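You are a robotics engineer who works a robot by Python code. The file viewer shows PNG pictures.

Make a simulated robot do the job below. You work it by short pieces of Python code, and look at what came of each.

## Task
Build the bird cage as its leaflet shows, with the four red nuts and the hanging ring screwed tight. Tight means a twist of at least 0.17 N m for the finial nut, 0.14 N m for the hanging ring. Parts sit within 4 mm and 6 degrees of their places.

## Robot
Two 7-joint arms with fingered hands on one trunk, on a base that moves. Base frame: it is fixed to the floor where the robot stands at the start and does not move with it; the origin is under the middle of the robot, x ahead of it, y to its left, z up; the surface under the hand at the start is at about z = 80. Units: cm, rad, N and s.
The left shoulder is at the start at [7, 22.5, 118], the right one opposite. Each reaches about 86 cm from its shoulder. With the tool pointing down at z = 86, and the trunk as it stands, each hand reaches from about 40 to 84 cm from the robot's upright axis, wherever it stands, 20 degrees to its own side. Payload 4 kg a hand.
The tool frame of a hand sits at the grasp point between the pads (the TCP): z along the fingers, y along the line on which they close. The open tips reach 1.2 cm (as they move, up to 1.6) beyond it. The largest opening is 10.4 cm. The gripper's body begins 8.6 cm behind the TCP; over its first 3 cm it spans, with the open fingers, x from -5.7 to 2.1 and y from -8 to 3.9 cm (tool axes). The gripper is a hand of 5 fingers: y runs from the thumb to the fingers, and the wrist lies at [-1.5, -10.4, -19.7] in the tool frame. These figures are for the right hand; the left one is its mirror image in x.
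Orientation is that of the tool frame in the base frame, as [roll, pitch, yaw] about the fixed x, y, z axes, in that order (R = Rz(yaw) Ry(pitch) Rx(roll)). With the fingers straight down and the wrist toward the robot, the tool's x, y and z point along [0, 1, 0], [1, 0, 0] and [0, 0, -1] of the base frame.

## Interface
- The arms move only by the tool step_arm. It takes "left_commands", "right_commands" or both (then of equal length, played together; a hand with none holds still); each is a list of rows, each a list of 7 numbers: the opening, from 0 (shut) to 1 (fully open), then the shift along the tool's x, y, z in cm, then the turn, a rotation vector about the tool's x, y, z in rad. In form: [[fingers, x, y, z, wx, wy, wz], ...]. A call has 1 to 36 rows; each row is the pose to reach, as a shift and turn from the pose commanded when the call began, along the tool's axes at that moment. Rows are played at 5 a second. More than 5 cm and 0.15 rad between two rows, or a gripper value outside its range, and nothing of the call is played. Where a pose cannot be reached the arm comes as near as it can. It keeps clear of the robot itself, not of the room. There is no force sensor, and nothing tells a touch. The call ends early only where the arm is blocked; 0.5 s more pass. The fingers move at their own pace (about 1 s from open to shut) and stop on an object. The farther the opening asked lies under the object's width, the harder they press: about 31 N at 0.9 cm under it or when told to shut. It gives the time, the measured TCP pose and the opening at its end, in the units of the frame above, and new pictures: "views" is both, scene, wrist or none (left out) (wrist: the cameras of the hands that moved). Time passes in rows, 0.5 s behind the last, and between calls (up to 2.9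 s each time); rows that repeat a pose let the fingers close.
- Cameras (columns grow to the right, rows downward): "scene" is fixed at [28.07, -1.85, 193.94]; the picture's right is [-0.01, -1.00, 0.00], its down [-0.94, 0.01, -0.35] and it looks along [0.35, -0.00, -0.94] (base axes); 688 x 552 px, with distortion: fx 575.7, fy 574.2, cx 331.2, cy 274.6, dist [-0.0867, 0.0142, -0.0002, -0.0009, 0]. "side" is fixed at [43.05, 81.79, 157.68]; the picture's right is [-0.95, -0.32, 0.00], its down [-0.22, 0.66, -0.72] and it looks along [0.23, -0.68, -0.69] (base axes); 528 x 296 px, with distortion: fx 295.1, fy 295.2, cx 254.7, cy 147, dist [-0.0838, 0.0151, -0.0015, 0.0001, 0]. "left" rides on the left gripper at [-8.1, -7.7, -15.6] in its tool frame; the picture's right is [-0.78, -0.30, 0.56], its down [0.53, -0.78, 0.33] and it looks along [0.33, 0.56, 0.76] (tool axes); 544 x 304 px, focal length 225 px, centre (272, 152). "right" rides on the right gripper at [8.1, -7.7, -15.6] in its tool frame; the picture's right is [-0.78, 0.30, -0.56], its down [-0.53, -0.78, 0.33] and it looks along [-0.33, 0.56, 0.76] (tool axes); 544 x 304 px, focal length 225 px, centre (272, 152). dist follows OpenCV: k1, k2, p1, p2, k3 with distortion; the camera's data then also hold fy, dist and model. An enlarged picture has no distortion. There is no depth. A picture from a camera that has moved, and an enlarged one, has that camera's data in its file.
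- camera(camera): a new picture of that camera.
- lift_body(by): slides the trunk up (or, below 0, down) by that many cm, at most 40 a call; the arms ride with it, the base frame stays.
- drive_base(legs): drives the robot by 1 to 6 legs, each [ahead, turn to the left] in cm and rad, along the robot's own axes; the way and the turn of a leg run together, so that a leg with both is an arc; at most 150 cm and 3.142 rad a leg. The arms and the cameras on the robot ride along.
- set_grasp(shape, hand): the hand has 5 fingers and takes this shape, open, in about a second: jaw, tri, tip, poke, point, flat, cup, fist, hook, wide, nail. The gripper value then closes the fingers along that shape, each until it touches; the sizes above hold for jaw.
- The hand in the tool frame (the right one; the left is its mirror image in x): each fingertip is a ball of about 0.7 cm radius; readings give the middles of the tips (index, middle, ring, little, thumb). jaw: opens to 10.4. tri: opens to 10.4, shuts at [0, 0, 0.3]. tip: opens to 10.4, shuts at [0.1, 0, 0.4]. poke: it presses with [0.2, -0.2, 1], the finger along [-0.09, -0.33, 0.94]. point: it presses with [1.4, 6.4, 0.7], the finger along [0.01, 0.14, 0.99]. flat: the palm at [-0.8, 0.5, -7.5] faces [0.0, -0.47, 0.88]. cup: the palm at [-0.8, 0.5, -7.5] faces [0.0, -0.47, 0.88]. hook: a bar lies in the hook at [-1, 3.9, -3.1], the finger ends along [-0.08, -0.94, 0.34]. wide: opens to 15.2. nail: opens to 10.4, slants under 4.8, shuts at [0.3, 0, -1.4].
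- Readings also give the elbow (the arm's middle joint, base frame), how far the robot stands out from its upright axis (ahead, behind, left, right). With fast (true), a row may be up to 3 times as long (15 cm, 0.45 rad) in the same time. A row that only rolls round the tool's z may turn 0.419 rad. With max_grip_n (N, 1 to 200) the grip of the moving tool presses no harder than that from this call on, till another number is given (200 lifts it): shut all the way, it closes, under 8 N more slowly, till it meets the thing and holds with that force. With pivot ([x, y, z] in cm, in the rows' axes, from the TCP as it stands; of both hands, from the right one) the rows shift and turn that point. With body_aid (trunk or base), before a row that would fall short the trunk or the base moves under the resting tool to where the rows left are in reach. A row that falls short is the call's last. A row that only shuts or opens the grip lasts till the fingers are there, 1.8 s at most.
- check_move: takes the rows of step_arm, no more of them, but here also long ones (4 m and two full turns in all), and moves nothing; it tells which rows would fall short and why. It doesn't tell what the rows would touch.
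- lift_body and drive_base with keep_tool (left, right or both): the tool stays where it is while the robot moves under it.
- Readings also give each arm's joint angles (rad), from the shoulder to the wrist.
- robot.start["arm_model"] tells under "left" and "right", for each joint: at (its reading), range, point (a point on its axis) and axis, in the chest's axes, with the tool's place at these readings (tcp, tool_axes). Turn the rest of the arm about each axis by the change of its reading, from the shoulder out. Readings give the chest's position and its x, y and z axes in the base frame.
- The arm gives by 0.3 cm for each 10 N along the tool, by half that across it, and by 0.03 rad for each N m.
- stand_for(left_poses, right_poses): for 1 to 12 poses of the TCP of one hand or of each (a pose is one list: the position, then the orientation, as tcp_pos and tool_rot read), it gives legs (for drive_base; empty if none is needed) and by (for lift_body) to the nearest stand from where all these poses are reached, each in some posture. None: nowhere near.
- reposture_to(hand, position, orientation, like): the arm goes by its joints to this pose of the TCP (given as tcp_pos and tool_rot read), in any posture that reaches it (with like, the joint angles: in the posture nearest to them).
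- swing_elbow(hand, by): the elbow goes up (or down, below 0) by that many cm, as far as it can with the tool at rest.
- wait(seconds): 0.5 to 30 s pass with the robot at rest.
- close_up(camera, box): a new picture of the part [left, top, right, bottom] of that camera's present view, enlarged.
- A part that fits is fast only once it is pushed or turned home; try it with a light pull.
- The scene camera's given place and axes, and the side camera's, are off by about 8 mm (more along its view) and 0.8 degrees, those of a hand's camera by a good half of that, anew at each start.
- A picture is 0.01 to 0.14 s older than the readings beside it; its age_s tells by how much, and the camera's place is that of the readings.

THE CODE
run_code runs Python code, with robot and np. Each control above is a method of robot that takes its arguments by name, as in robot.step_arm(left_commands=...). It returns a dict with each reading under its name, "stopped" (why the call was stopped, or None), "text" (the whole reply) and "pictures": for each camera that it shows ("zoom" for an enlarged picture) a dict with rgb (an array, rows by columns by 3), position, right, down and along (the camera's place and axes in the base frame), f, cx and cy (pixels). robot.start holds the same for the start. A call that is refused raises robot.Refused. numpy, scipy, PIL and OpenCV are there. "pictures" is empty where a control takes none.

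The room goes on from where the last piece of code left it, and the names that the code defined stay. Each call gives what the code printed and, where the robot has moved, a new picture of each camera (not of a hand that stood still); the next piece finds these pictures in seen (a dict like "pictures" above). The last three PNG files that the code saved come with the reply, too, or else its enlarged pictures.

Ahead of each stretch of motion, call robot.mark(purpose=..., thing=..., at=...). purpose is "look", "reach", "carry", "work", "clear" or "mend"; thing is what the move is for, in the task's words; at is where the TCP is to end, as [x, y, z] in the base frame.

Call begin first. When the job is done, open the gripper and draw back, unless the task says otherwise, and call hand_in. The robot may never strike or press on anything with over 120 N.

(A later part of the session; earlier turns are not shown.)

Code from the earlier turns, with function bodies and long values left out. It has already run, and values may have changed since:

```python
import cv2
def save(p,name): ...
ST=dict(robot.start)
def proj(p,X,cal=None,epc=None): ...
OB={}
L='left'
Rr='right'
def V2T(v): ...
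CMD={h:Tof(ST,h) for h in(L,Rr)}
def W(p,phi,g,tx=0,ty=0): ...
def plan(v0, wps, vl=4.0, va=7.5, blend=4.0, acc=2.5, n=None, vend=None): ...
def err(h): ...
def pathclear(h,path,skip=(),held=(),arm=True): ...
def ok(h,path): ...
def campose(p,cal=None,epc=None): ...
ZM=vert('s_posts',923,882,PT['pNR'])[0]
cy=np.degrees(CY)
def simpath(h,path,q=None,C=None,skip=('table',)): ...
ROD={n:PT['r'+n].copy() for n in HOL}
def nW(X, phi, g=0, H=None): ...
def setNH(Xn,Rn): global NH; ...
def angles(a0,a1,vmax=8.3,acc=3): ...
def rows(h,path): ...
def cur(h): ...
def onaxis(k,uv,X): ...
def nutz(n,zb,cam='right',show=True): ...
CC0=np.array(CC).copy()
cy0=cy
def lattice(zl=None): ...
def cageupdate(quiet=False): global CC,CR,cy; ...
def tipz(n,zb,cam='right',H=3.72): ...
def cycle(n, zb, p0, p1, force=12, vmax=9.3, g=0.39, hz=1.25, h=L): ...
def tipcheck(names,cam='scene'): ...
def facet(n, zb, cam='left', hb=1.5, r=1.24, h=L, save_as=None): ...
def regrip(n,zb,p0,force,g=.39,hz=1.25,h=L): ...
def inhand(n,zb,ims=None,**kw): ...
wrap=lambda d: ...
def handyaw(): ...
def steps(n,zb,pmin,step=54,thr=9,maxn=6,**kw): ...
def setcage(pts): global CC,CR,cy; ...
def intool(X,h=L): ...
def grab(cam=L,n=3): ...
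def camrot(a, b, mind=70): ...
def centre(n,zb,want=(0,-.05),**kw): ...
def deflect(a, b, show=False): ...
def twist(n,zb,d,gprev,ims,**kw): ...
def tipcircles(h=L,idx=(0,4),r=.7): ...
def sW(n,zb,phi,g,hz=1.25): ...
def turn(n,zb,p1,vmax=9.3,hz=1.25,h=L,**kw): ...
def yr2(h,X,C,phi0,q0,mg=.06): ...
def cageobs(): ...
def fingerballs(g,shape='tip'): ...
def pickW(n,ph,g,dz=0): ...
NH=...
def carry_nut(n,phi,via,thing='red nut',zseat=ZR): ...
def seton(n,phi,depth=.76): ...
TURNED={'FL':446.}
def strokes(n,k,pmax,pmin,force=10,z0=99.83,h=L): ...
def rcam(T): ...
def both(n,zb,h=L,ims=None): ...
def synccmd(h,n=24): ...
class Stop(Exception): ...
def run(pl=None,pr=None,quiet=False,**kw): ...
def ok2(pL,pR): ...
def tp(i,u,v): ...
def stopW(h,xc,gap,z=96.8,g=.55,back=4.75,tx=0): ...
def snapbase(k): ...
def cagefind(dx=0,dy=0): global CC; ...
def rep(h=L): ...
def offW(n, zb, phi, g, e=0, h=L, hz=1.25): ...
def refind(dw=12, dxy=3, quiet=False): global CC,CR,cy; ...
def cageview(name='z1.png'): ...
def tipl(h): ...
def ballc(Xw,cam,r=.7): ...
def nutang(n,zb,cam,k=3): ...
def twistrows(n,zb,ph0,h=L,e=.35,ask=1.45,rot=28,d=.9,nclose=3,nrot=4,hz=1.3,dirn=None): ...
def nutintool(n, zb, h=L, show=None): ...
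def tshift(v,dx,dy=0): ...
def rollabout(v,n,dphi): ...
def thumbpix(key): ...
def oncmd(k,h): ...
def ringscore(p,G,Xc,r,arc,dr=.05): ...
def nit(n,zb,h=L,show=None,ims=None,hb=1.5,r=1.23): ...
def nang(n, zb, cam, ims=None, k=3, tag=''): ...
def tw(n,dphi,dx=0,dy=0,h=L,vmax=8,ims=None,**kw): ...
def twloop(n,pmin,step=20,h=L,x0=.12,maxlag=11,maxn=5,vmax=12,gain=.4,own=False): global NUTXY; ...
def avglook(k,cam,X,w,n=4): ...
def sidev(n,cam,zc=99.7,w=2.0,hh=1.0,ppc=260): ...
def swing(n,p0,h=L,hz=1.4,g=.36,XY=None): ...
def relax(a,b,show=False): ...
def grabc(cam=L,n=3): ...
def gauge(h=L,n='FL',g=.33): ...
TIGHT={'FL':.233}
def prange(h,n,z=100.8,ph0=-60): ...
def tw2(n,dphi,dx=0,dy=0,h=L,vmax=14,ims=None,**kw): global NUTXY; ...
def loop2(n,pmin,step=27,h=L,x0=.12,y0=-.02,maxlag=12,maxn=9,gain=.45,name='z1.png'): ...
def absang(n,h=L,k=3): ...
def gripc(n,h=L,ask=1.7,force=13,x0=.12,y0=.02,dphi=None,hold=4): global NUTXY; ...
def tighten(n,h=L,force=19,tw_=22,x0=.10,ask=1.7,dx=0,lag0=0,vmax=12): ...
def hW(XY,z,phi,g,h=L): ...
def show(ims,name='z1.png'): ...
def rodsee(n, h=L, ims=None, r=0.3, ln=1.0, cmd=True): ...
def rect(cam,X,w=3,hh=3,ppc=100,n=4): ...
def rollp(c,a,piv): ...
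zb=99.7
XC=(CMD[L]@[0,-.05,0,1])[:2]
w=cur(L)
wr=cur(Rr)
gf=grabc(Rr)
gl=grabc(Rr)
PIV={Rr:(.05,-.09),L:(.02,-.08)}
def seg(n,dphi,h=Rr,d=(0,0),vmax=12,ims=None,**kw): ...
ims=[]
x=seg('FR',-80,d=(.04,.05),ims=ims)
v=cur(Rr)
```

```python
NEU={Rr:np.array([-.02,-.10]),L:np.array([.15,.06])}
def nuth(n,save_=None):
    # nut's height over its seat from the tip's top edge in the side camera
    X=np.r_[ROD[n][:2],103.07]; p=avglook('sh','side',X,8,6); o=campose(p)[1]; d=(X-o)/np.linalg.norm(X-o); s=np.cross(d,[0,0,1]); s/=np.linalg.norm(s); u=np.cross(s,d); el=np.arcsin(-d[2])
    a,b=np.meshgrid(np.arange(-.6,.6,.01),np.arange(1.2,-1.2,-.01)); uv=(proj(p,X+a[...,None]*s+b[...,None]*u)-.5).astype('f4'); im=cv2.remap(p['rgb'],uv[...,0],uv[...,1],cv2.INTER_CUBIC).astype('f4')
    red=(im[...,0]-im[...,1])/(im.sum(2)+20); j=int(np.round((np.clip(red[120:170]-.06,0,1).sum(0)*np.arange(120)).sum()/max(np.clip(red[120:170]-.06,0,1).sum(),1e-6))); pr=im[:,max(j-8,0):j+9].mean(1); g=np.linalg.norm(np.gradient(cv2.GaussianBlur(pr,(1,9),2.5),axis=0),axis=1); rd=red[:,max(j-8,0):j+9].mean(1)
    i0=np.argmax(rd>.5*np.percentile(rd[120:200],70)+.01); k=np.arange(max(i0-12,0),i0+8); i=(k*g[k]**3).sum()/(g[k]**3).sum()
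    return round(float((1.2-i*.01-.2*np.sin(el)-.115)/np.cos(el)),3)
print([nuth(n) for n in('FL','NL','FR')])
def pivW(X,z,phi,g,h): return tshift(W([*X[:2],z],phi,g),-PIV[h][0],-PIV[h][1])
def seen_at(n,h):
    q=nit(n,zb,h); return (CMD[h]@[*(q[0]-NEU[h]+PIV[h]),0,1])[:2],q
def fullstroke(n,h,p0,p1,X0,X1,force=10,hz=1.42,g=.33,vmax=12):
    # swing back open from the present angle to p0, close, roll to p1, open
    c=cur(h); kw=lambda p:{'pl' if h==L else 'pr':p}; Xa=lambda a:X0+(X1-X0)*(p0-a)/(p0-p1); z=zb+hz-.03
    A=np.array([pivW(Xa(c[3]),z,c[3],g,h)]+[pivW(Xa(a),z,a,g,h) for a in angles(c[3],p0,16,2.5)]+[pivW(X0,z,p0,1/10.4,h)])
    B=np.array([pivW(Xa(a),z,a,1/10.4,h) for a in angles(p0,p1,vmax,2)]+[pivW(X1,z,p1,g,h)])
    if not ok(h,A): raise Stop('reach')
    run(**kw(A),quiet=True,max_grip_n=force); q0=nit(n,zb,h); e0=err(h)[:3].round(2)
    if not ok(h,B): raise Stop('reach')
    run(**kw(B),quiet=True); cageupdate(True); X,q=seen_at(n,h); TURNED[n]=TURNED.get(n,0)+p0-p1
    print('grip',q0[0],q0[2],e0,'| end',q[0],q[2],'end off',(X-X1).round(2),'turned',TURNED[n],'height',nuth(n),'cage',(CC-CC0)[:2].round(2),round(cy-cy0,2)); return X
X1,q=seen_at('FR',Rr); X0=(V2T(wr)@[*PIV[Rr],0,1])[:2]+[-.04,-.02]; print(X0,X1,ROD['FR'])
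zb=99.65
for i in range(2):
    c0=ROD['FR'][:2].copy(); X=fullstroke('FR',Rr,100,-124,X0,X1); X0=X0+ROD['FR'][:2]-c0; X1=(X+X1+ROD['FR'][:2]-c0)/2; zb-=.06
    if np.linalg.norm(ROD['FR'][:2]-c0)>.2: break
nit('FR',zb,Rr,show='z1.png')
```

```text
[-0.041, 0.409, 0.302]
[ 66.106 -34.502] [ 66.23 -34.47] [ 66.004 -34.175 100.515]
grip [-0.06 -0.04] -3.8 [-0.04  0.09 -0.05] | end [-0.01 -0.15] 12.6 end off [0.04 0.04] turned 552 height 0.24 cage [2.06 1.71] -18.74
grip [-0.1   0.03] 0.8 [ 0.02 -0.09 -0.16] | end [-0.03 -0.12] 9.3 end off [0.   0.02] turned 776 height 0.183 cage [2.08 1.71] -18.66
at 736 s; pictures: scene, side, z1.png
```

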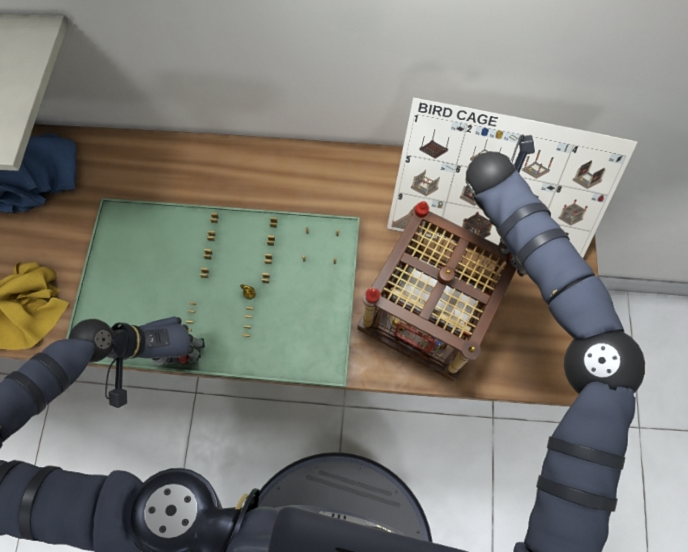

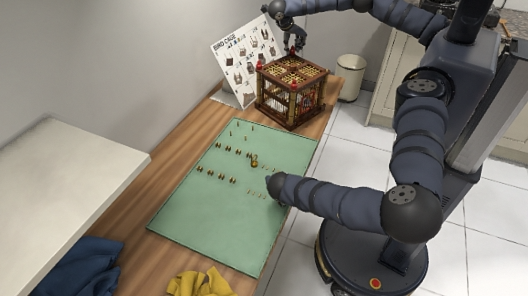

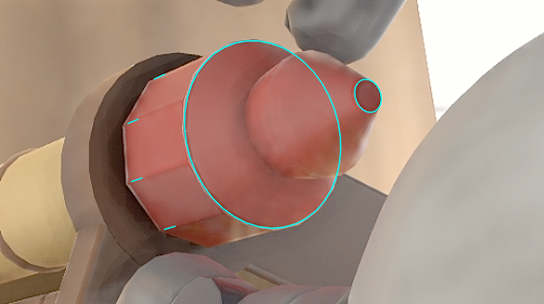

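```python
for i in range(2):
    c0=ROD['FR'][:2].copy(); X=fullstroke('FR',Rr,100,-124,X0,X1); X0=X0+ROD['FR'][:2]-c0; X1=(X+X1+ROD['FR'][:2]-c0)/2; zb-=.06
    if np.linalg.norm(ROD['FR'][:2]-c0)>.2: break
nit('FR',zb,Rr,show='z1.png'); save(np.hstack([rect('side',np.r_[ROD[n][:2],100.6],2.4,3,n=8) for n in('FR','FL')]),'z2.png'); print(zb)
```

```text
grip [-0.13  0.14] -2.2 [-0.01 -0.2  -0.23] | end [ 0.07 -0.13] -14.4 end off [ 0.09 -0.03] turned 1000 height 0.123 cage [2.09 1.71] -18.61
grip [-0.09  0.03] -17.2 [ 0.02 -0.01 -0.03] | end [-0.   -0.07] -16.9 end off [-0.   -0.04] turned 1224 height 0.055 cage [2.1 1.7] -18.56
side right axis [-0.98 -0.2   0.  ] elev 25.8
side right axis [-0.95 -0.31  0.  ] elev 28.6
99.41
at 757 s; pictures: scene, side, z1.png, z2.png
```

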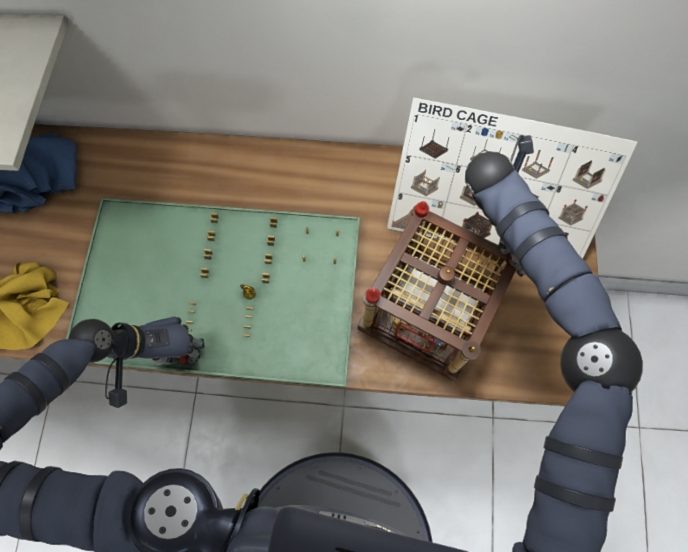

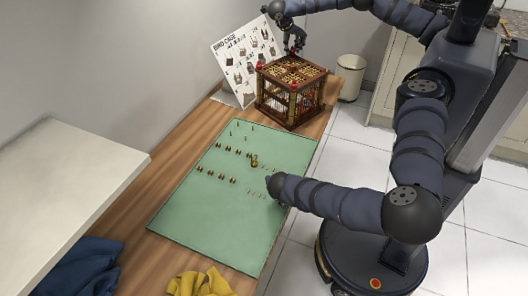

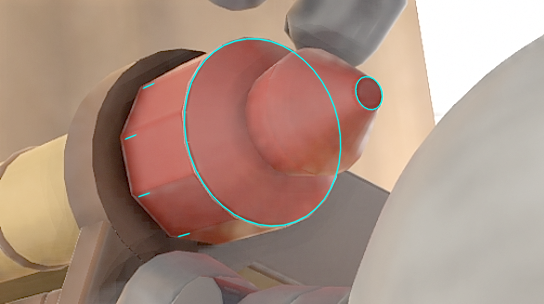

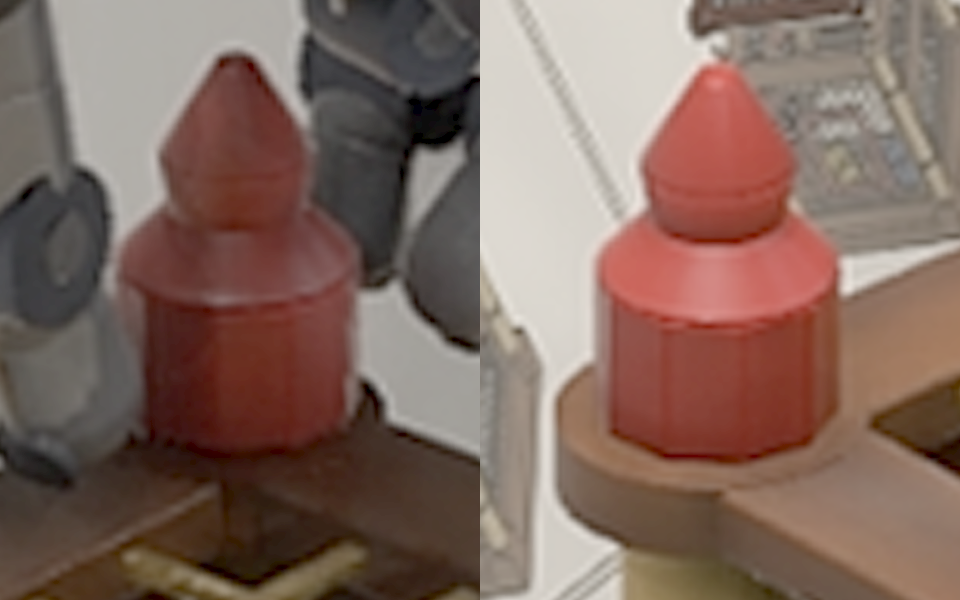

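```python
def regrip(n,h,p0,X0,force=10,hz=1.42,g=.33,ask=1.0):
    c=cur(h); kw=lambda p:{'pl' if h==L else 'pr':p}; Xs=(V2T(c)@[*PIV[h],0,1])[:2]; z=zb+hz-.02; Xa=lambda a:X0+(Xs-X0)*(p0-a)/(p0-c[3])
    A=np.array([pivW(Xs,z,c[3],g,h)]+[pivW(Xa(a),z,a,g,h) for a in angles(c[3],p0,16,2.5)]+[pivW(X0,z,p0,ask/10.4,h)])
    if not ok(h,A): raise Stop('reach')
    run(**kw(A),quiet=True,max_grip_n=force); q=nit(n,zb,h); print('grip',q,err(h).round(2),ST[h+'_fingertips'][4]); return q
def feel(n,h,pmin,Xe,step=27,maxn=9):
    ims=[]; q=nit(n,zb,h); p0=cur(h)[3]; Xs=(CMD[h]@[*PIV[h],0,1])[:2]; th0=ST[h+'_fingertips'][4][0]; res='range'
    for k in range(maxn):
        if cur(h)[3]-step<pmin-.01: break
        prev=q[2]; c0=ROD[n].copy(); q=seg(n,-step,h,d=(Xe-Xs)*step/(p0-pmin),vmax=14,ims=ims); lag=(q[2]-prev+9)%36-9; mv=np.linalg.norm(ROD[n]-c0); th=ST[h+'_fingertips'][4][0]-th0; TURNED[n]+=step; print('   lag %.1f thumb %.2f moved %.2f'%(lag,th,mv))
        if (lag>13 and q[3]>.12) or mv>.12 or th<-.28: res='stop'; break
    show(ims[-4:]); print(res); return res
X0=X0+[0,.05]; regrip('FR',Rr,98,X0); feel('FR',Rr,-124,X1)
```

```text
grip (array([-0.07, -0.  ]), array([-0.07, -0.01]), -15.2, 0.08) [ 0.03 -0.05 -0.03  0.31  0.1  -0.35] [0.01, -1.68, 0.21]
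phi 71 lag -14.7 0.19 xy [-0.03  0.03] [-0.03 -0.03] open 1.91 tips [0.77, 1.63, 0.38] [-0.91, 1.52, 0.34] [-0.05, -1.75, 0.38] err [-0.03 -0.01 -0.02  0.16  0.37 -0.11] cage [2.1  1.69] -18.56
   lag 0.2 thumb -0.06 moved 0.01
phi 44 lag -15.9 0.27 xy [-0.03  0.04] [-0.   -0.01] open 1.99 tips [0.85, 1.58, 0.4] [-0.87, 1.48, 0.22] [-0.12, -1.72, 0.29] err [-0.   -0.04 -0.12  0.23  0.17  0.01] cage [2.1  1.69] -18.55
   lag -1.2 thumb -0.13 moved 0.00
phi 17 lag -14.9 0.28 xy [-0.03  0.03] [ 0.   -0.03] open 1.99 tips [0.85, 1.58, 0.4] [-0.9, 1.39, 0.22] [-0.13, -1.76, 0.23] err [-0.02  0.03 -0.1   0.12  0.   -0.03] cage [2.1  1.69] -18.54
   lag 1.0 thumb -0.14 moved 0.00
phi -10 lag -14.4 0.34 xy [-0.01  0.06] [-0.    0.01] open 2.03 tips [0.85, 1.58, 0.4] [-0.9, 1.39, 0.22] [0.0, -1.66, 0.24] err [-0.03  0.05 -0.13  0.14  0.13 -0.01] cage [2.11 1.7 ] -18.54
   lag 0.5 thumb -0.01 moved 0.00
phi -37 lag -15.3 0.3 xy [ 0.01 -0.  ] [ 0.02 -0.04] open 2.09 tips [0.85, 1.58, 0.4] [-0.9, 1.39, 0.22] [0.0, -1.66, 0.24] err [ 0.01  0.08 -0.14  0.28 -0.1  -0.  ] cage [2.11 1.69] -18.52
   lag -0.9 thumb -0.01 moved 0.01
phi -64 lag -13.2 0.1 xy [0. 0.] [ 0.02 -0.06] open 1.99 tips [0.85, 1.58, 0.4] [-0.9, 1.39, 0.22] [0.01, -1.71, 0.3] err [ 0.02  0.11 -0.13  0.39 -0.19  0.07] cage [2.11 1.69] -18.53
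   lag 2.1 thumb 0.00 moved 0.00
phi -91 lag -14.5 0.23 xy [ 0.03 -0.05] [ 0.05 -0.04] open 2.05 tips [0.85, 1.58, 0.4] [-0.77, 1.47, 0.23] [-0.15, -1.66, 0.18] err [ 0.02  0.17 -0.24  0.2  -0.06 -0.03] cage [2.11 1.69] -18.52
   lag -1.3 thumb -0.16 moved 0.00
phi -118 lag -15.0 0.31 xy [0.07 0.01] [0.07 0.01] open 2.15 tips [0.85, 1.58, 0.4] [-0.77, 1.47, 0.23] [0.11, -1.7, 0.19] err [ 0.02  0.19 -0.27 -0.2   0.43 -0.07] cage [2.11 1.69] -18.53
   lag -0.5 thumb 0.10 moved 0.00
range
at 772 s; pictures: scene, right, side, z1.png
```

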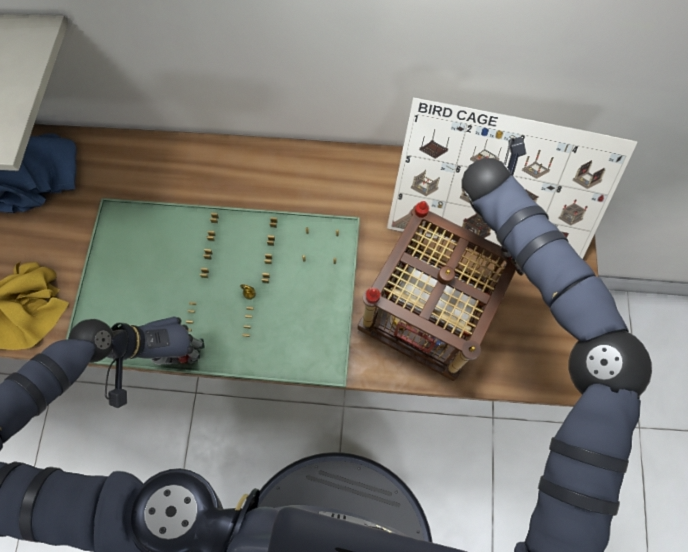

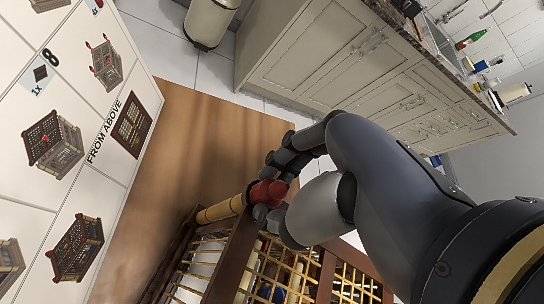

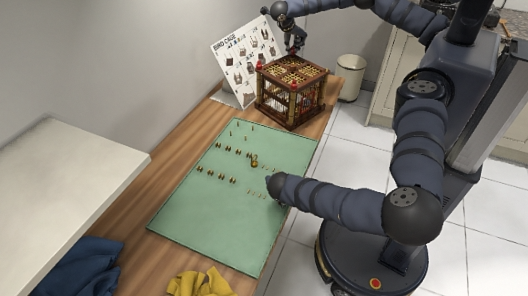

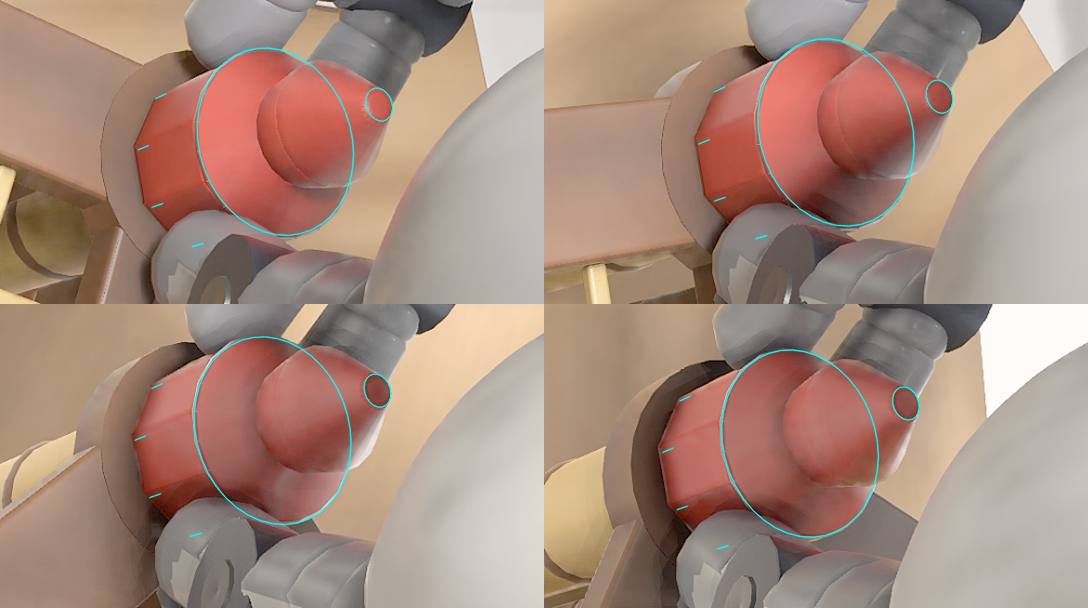

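```python
zb=99.37; regrip('FR',Rr,98,X0,hz=1.48); print('height',nuth('FR')); feel('FR',Rr,-124,X1)
```

```text
grip (array([-0.05, -0.06]), array([-0.05, -0.07]), -13.8, 0.13) [ 0.09 -0.03 -0.24  0.    0.23 -0.17] [-0.02, -1.82, 0.37]
height 0.005
phi 71 lag -13.1 0.19 xy [-0.09 -0.01] [-0.08 -0.06] open 1.9 tips [0.82, 1.43, 0.24] [-0.94, 1.37, 0.41] [-0.02, -1.82, 0.37] err [ 0.01  0.02 -0.24  0.34  0.37  0.  ] cage [2.1  1.69] -18.53
   lag 0.9 thumb 0.00 moved 0.00
phi 44 lag -12.3 0.33 xy [-0.11 -0.06] [-0.06 -0.11] open 1.79 tips [0.87, 1.47, 0.31] [-0.81, 1.48, 0.46] [-0.14, -1.84, 0.27] err [ 0.01  0.09 -0.22  0.31  0.25  0.07] cage [2.1  1.69] -18.53
   lag 0.8 thumb -0.12 moved 0.00
phi 17 lag -0.9 0.42 xy [ 0.05 -0.06] [ 0.08 -0.1 ] open 1.79 tips [0.87, 1.47, 0.31] [-0.86, 1.38, 0.31] [-0.14, -1.84, 0.27] err [-0.1   0.08  0.05  0.12  0.19  0.03] cage [2.11 1.69] -18.53
   lag 11.4 thumb -0.12 moved 0.00
phi -10 lag 6.2 0.2 xy [-0.01 -0.03] [-0.01 -0.08] open 1.88 tips [0.85, 1.46, 0.24] [-0.86, 1.39, 0.26] [-0.2, -1.74, 0.16] err [-0.11  0.17  0.01  0.08  0.14 -0.13] cage [2.1  1.69] -18.54
   lag 7.1 thumb -0.18 moved 0.00
phi -37 lag -8.3 0.16 xy [ 0.31 -0.13] [ 0.33 -0.17] open 1.74 tips [0.89, 1.43, 0.28] [-0.77, 1.15, 0.28] [-0.2, -1.74, 0.16] err [ 0.04 -0.06 -0.09 -0.15 -0.   -0.17] cage [2.15 1.71] -18.35
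   lag 21.5 thumb -0.18 moved 0.09
stop
at 784 s; pictures: scene, right, side, z1.png
```

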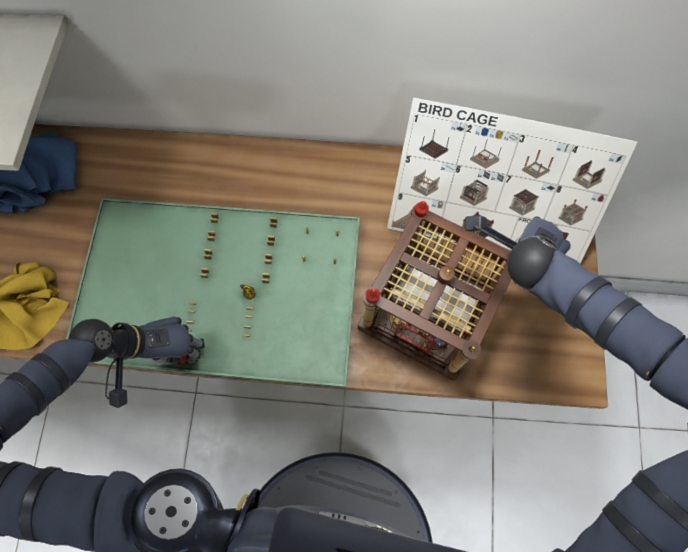

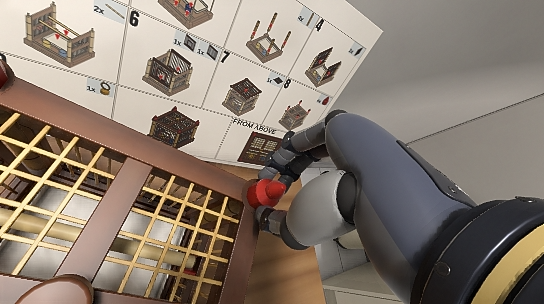

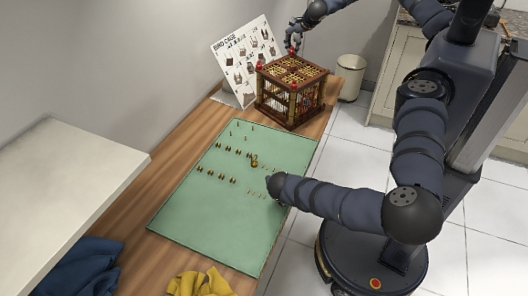

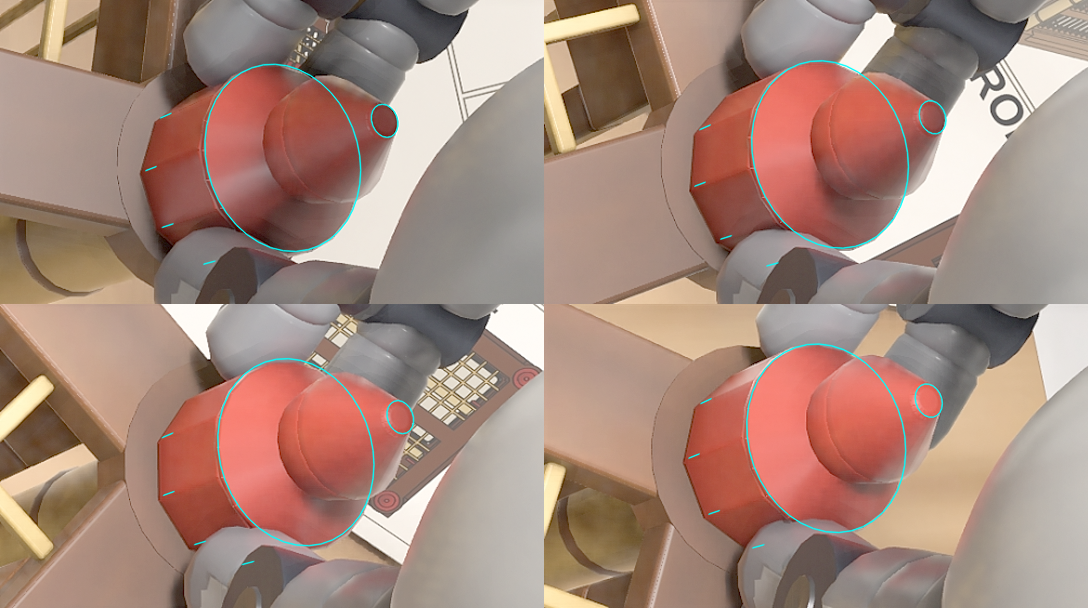

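```python
def opento(n,h,p0,g=.33):
    c=cur(h); o=c.copy(); o[6]=g; pts=[o]+([rollp(o,a,PIV[h]) for a in angles(0,p0-c[3],16,2.5)] if abs(p0-c[3])>1 else [])
    if not ok(h,pts): raise Stop('reach')
    run(**{'pl' if h==L else 'pr':pts},quiet=True); cageupdate(True)
def hardgrip(n,h,neu,force=28):
    q=nit(n,zb,h); d=q[0]-neu; print('free',q,absang(n,h)); v=tshift(cur(h),*d); w=v.copy(); w[6]=1/10.4
    run(**{'pl' if h==L else 'pr':([v] if np.abs(d).max()>.2 else [])+[w]*4},quiet=True,max_grip_n=force); q=nit(n,zb,h); cageupdate(True); f=ST[h+'_fingertips']
    print('gripped',q,ST[h+'_opening'],f[0],f[1],f[4],err(h).round(2),'cage',(CC-CC0)[:2].round(2),round(cy-cy0,2)); return q
opento('FR',Rr,35); q=hardgrip('FR',Rr,np.array([-.02,.10])); nit('FR',zb,Rr,show='z1.png')
```

```text
free (array([-0.  , -0.07]), array([ 0.05, -0.11]), -7.2, 0.38) (-7.1, 3.8, 0.37)
gripped (array([-0.03,  0.28]), array([-0.02,  0.21]), -8.8, 0.28) 1.78 [0.94, 1.47, 0.24] [-0.81, 1.56, 0.34] [0.06, -1.33, 0.19] [-0.03  0.03 -0.18  0.14  0.21 -0.15] cage [2.15 1.71] -18.36
at 789 s; pictures: scene, right, side, z1.png
```

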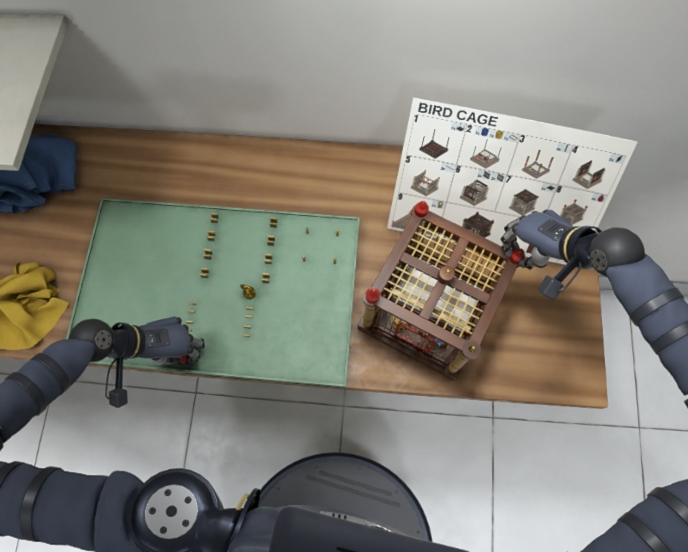

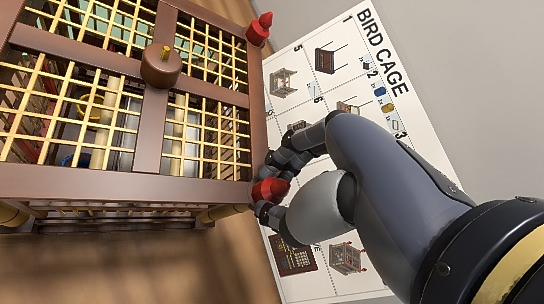

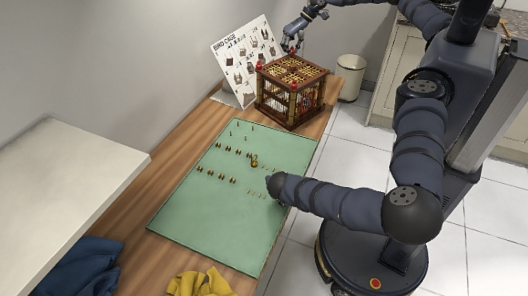

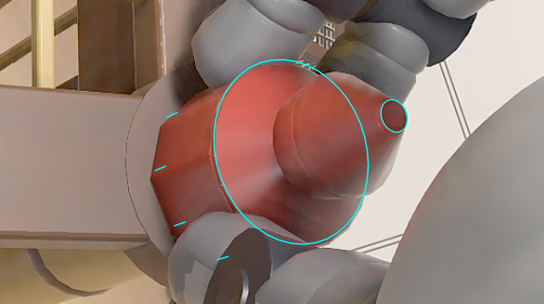

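```python
def tooldir(h,dx,dy,dphi=0):
    a=np.radians(cur(h)[3]+dphi); return dx*np.array([-np.sin(a),np.cos(a)])+dy*np.array([np.cos(a),np.sin(a)])
PIV10=dict(PIV); PIV[Rr]=(.05,.08); ims=[]; prev=q[2]
q=seg('FR',-27,Rr,d=tooldir(Rr,0,-.1,-13),vmax=14,ims=ims); print('lag',(q[2]-prev+6)%36-6); show(ims)
```

```text
phi 8 lag 11.4 0.15 xy [-0.22  0.26] [-0.2   0.23] open 1.68 tips [1.03, 1.34, 0.3] [-0.66, 1.68, 0.43] [-0.42, -1.42, 0.2] err [ 0.05  0.24 -0.08  0.2  -0.18  0.38] cage [2.17 1.71] -18.31
lag 20.200000000000003
at 790 s; pictures: scene, right, side, z1.png
```

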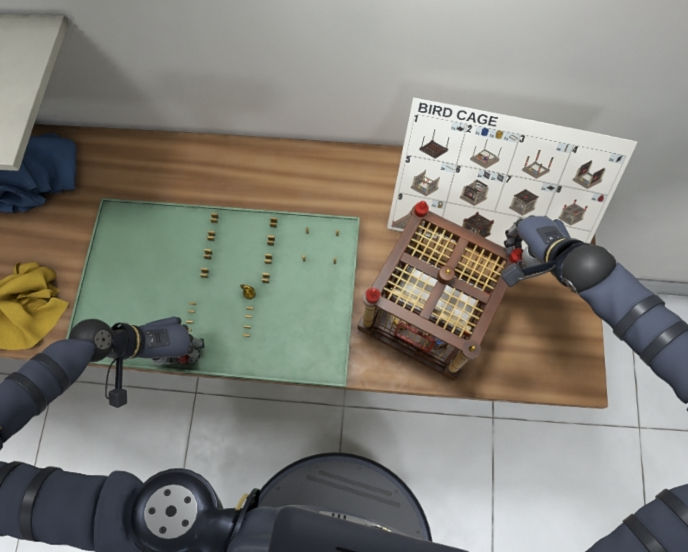

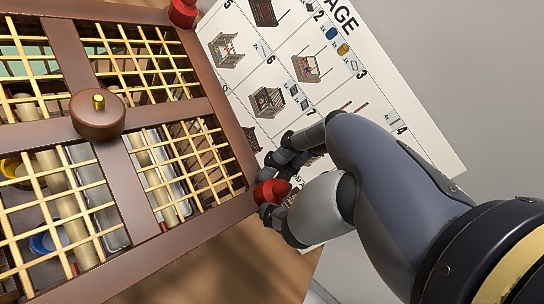

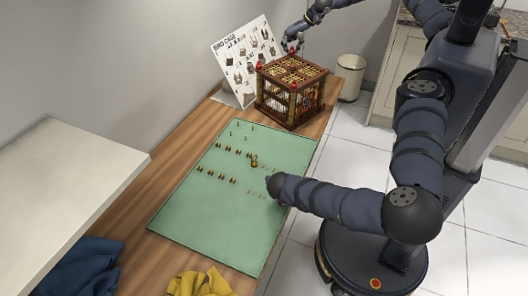

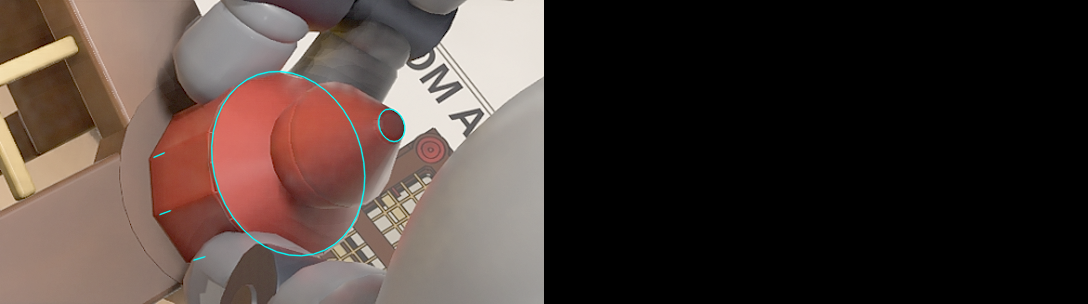

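```python
ims=[]; prev=q[2]; q=seg('FR',-18,Rr,d=tooldir(Rr,.05,0,-9),vmax=14,ims=ims); print('lag',(q[2]-prev+6)%36-6)
r=gauge(Rr,'FR',.33); print('err free',err(Rr).round(2),absang('FR',Rr),nit('FR',zb,Rr,ims=ims),nuth('FR'),'cage',(CC-CC0)[:2].round(2),round(cy-cy0,2)); show(ims)
```

```text
phi -10 lag 12.9 0.18 xy [-0.11  0.26] [-0.1   0.19] open 1.66 tips [1.03, 1.34, 0.3] [-0.78, 1.69, 0.32] [-0.19, -1.41, 0.24] err [-0.02  0.14 -0.05  0.29 -0.02  0.5 ] cage [2.16 1.66] -18.51
lag 1.5
gauge: rot [ 0.053 -0.072  0.335] shift [ 0.027  0.078 -0.131] res 1.8 => twist 0.195 Nm, side 6 N
err free [-0.01 -0.05  0.02  0.19  0.06  0.16] (10.0, 12.0, 0.41) (array([0.01, 0.18]), array([0.06, 0.17]), 10.0, 0.41) -0.022 cage [2.16 1.66] -18.52
at 793 s; pictures: scene, right, side, z1.png
```

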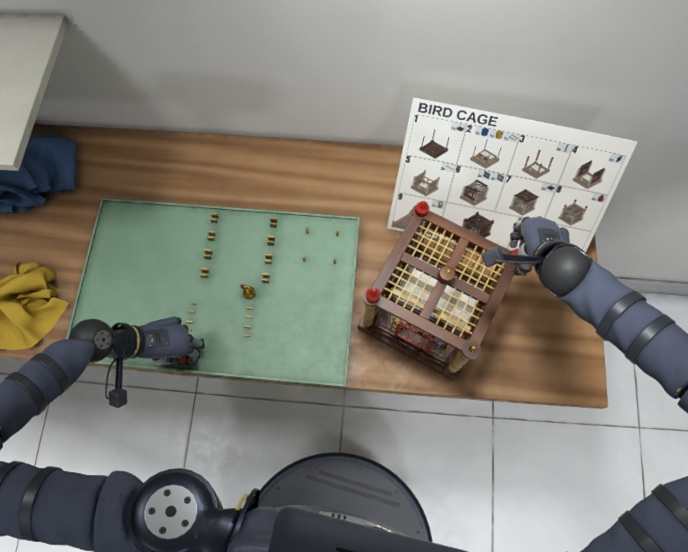

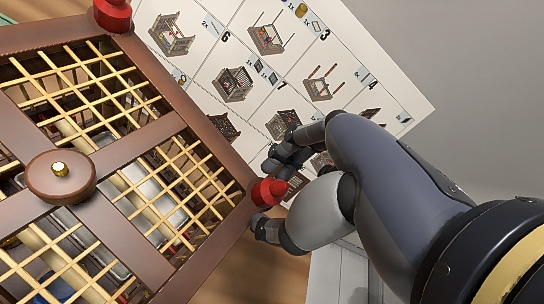

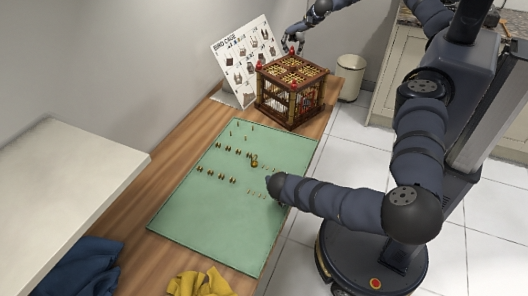

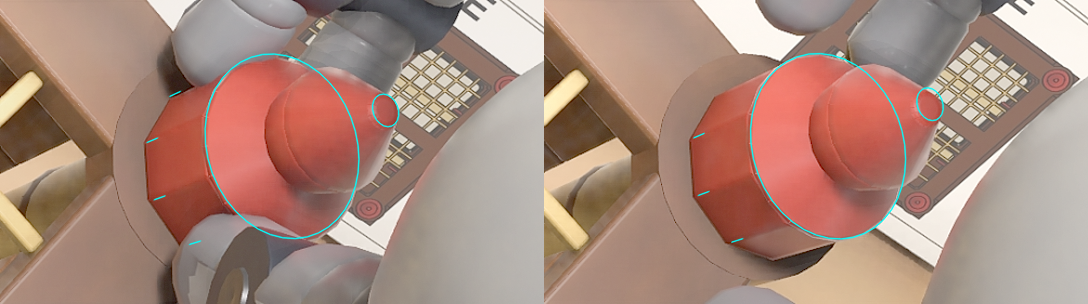

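```python
opento('FR',Rr,26); q=hardgrip('FR',Rr,np.array([-.04,.2])); ims=[]; prev=q[2]
if abs(q[0][0]+.03)<.2:
    q=seg('FR',-36,Rr,d=tooldir(Rr,.05,0,-18),vmax=14,ims=ims); print('lag',(q[2]-prev+6)%36-6)
    r=gauge(Rr,'FR',.33); print('err free',err(Rr).round(2),absang('FR',Rr),nit('FR',zb,Rr,ims=ims),nuth('FR'),'cage',(CC-CC0)[:2].round(2),round(cy-cy0,2)); show(ims)
```

```text
free (array([-0.14,  0.17]), array([-0.09,  0.15]), 9.9, 0.39) (9.8, 11.8, 0.39)
gripped (array([-0.11,  0.21]), array([-0.08,  0.17]), 12.0, 0.38) 1.59 [0.83, 1.55, 0.37] [-0.9, 1.61, 0.37] [0.13, -1.46, 0.32] [-0.04  0.19  0.09  0.22  0.08 -0.21] cage [2.16 1.66] -18.51
phi -10 lag 13.5 0.07 xy [-0.35  0.22] [-0.33  0.19] open 1.43 tips [0.94, 1.27, 0.35] [-0.94, 1.66, 0.34] [-0.67, -1.44, 0.2] err [-0.02  0.14  0.05  0.27 -0.14  0.16] cage [2.24 1.39] -19.26
lag 1.5
gauge: rot [-0.111  0.038  0.436] shift [ 0.002  0.115 -0.082] res 1.96 => twist 0.254 Nm, side 8 N
err free [-0.05 -0.1  -0.02  0.2  -0.19 -0.07] (9.3, 12.0, 0.41) (array([-0.21,  0.16]), array([-0.16,  0.12]), 9.4, 0.4) -0.012 cage [2.25 1.39] -19.26
at 799 s; pictures: scene, side, z1.png
```

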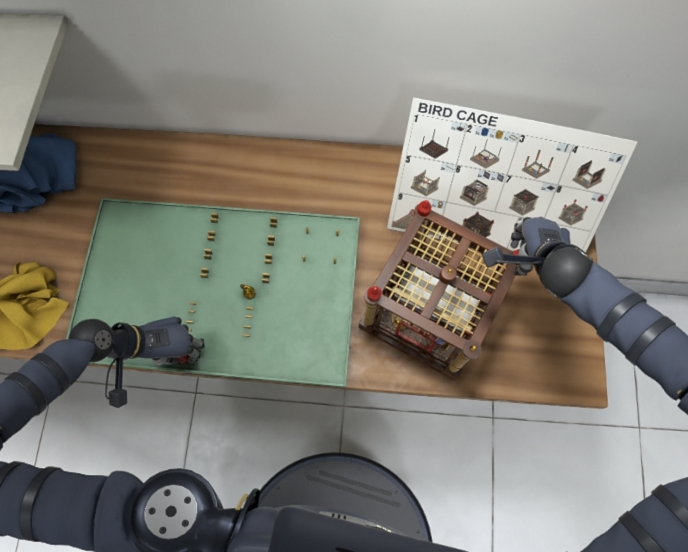

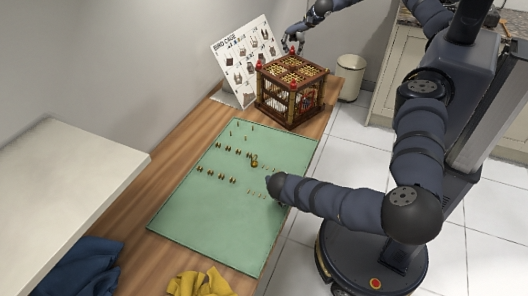

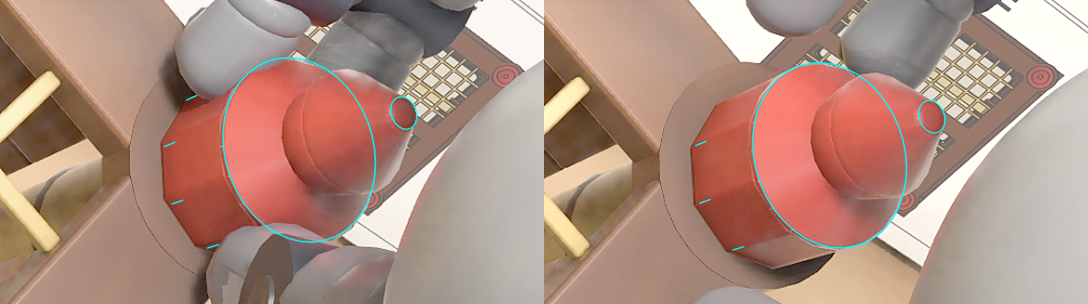

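```python
TIGHT['FR']=.254; PIV=dict(PIV10); ims=[]; print(nit(XC,ZM,L,ims=ims),ST['left_fingertips'],ST['left_opening'],err(L).round(2))
Xn=(CMD[L]@[0,-.03,0,1])[:3]; Xn[2]=ZM-.05; setNH(Xn,np.eye(3)); OB.pop('nutC',None); cageobs()
c=cur(L); top=nW(ROD['NR']+[0,0,2.6],-35,g=c[6]); print(top.round(2))
pL=plan(c,[c+[0,0,6,0,0,0,0],W([60,8,101],-62,c[6]),W([57,-9,108],-48,c[6]),W([*top[:2]+[1,3],107],-37,c[6]),top],blend=[3,7,7,2.5],vl=3.4,va=7)
pathclear(L,pL[2:-1],skip=['table'],held=[(NH[:3,3]-[0,0,1.2],1.25)]); print(simpath(L,pL),ok(L,pL))
cr=cur(Rr); pR=plan(cr,[cr+[0,0,5,0,0,0,.1],W([60,-45,104],55,.45),W([52.4,-44,95],108,.4)],blend=[2.5,6],vl=3,va=7.5); pathclear(Rr,pR[3:]); print(simpath(Rr,pR),ok2(pL,pR)); show(ims)
```

```text
(array([0.15, 0.05]), array([ 0.12, -0.01]), 12.9, 0.13) [[-0.91, 1.36, 0.21], [0.8, 1.55, 0.41], [2.51, -0.36, -6.4], [3.75, -0.61, -7.01], [-0.2, -1.7, 0.29]] 1.82 [-0.11  0.15  0.12  0.11 -0.27 -0.14]
nut in tool [ 0.   -0.03  1.43] [ 0.  0. -1.]
[ 49.83 -24.85 104.55 -35.     0.     0.     0.1 ]
rows 20 hand (2.4, 'cnutNL', 32, 12) arm (19.7, 'cnutNL', 3, 19) held (2.7, 'cnutNL', 0, 12)
(array([ 1.801,  0.127, -1.575,  1.915,  1.149, -1.469,  1.523]), (np.float64(0.26), 4, 7), np.float64(0.0), np.float64(0.18)) True
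rows 17 hand (1.7, 'cnutFR', 32, 0) arm (18.8, 'cnutFR', 0, 16) held (99,)
(array([ 1.404,  0.847, -1.39 ,  1.254,  2.084, -1.717, -1.737]), (np.float64(0.29), 6, 18), np.float64(0.0), np.float64(0.23)) True
at 799 s; pictures: scene, side, z1.png
```

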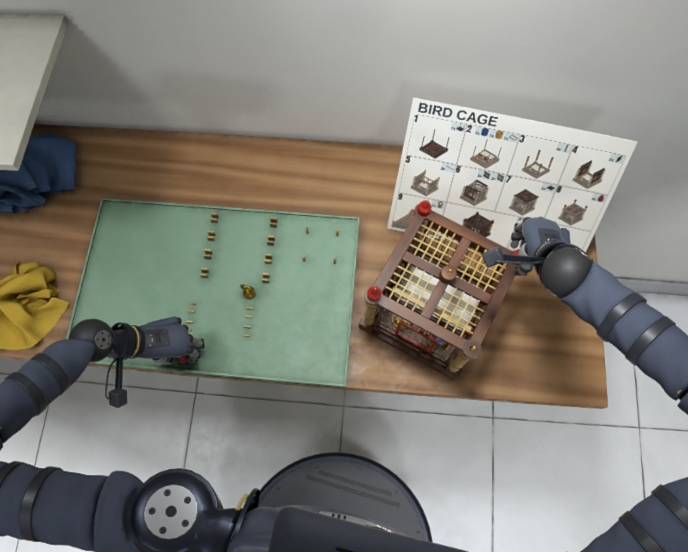

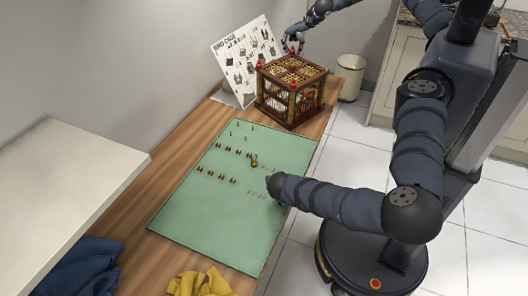

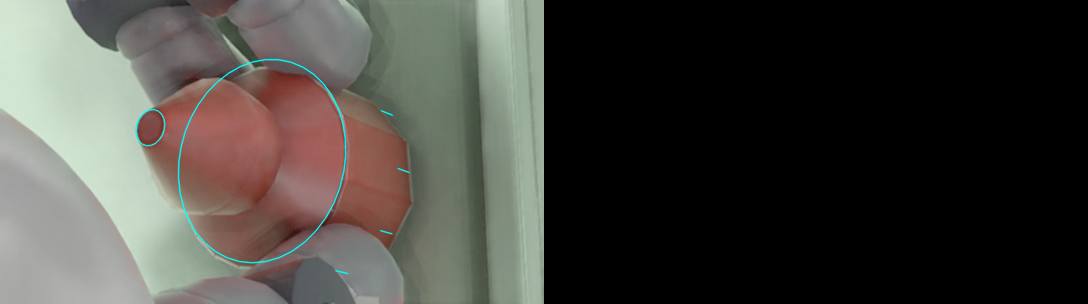

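```python
robot.mark(purpose='carry',thing='last red finial nut',at=[float(x) for x in nW([*ROD['NR'][:2],99.7],-35)[:3].round(1)])
run(pL,pR,max_grip_n=10); cageupdate(); print(ST['left_fingertips'])
ims=[]; Xn=(CMD[L]@NH)[:3,3]; q=nit(Xn,Xn[2],L,ims=ims); print(q); print(rodsee('NR',L,ims),ROD['NR']); show(ims)
save(np.hstack([rect(Rr,ROD['NR']+[0,0,1.7],3,4),rect('side',ROD['NR']+[0,0,1.7],3,4,n=8)]),'z2.png')
```

```text
left t=803.7 tcp [ 49.77 -24.93 104.49 -35.23   0.03   0.11] err [-0.06 -0.08 -0.06  0.11 -0.04 -0.23] open 1.94 elbow [55.69, 9.97, 123.39] q [1.735, 0.124, -1.515, 1.915, 1.105, -1.532, 1.489] chest z 117.92
right t=803.7 tcp [ 52.41 -43.89  94.96 107.68  -0.26   0.  ] err [ 0.01  0.11 -0.04  0.25  0.08 -0.32] open 4.15 elbow [26.12, -54.66, 118.19] q [1.604, 0.852, -1.73, 1.257, 2.265, -1.6, -1.812] chest z 117.92
cage step [ 0.   -0.    0.01] total [2.25 1.38] -19.26 score 21.1
[[-0.91, 1.36, 0.21], [0.95, 1.55, 0.32], [2.51, -0.36, -6.4], [3.75, -0.61, -7.01], [-0.12, -1.59, 0.38]]
(array([0.26, 0.07]), array([0.28, 0.  ]), 13.1, 0.15)
(array([-0.05,  0.17,  4.03]), array([ 49.94, -24.98, 100.52]), np.float64(0.91)) [ 49.809 -24.836 100.517]
right right axis [ 1.  -0.1  0. ] elev 16.2
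side right axis [-1.   -0.07  0.  ] elev 27.5
at 804 s; pictures: scene, right, left, side, z1.png, z2.png
```

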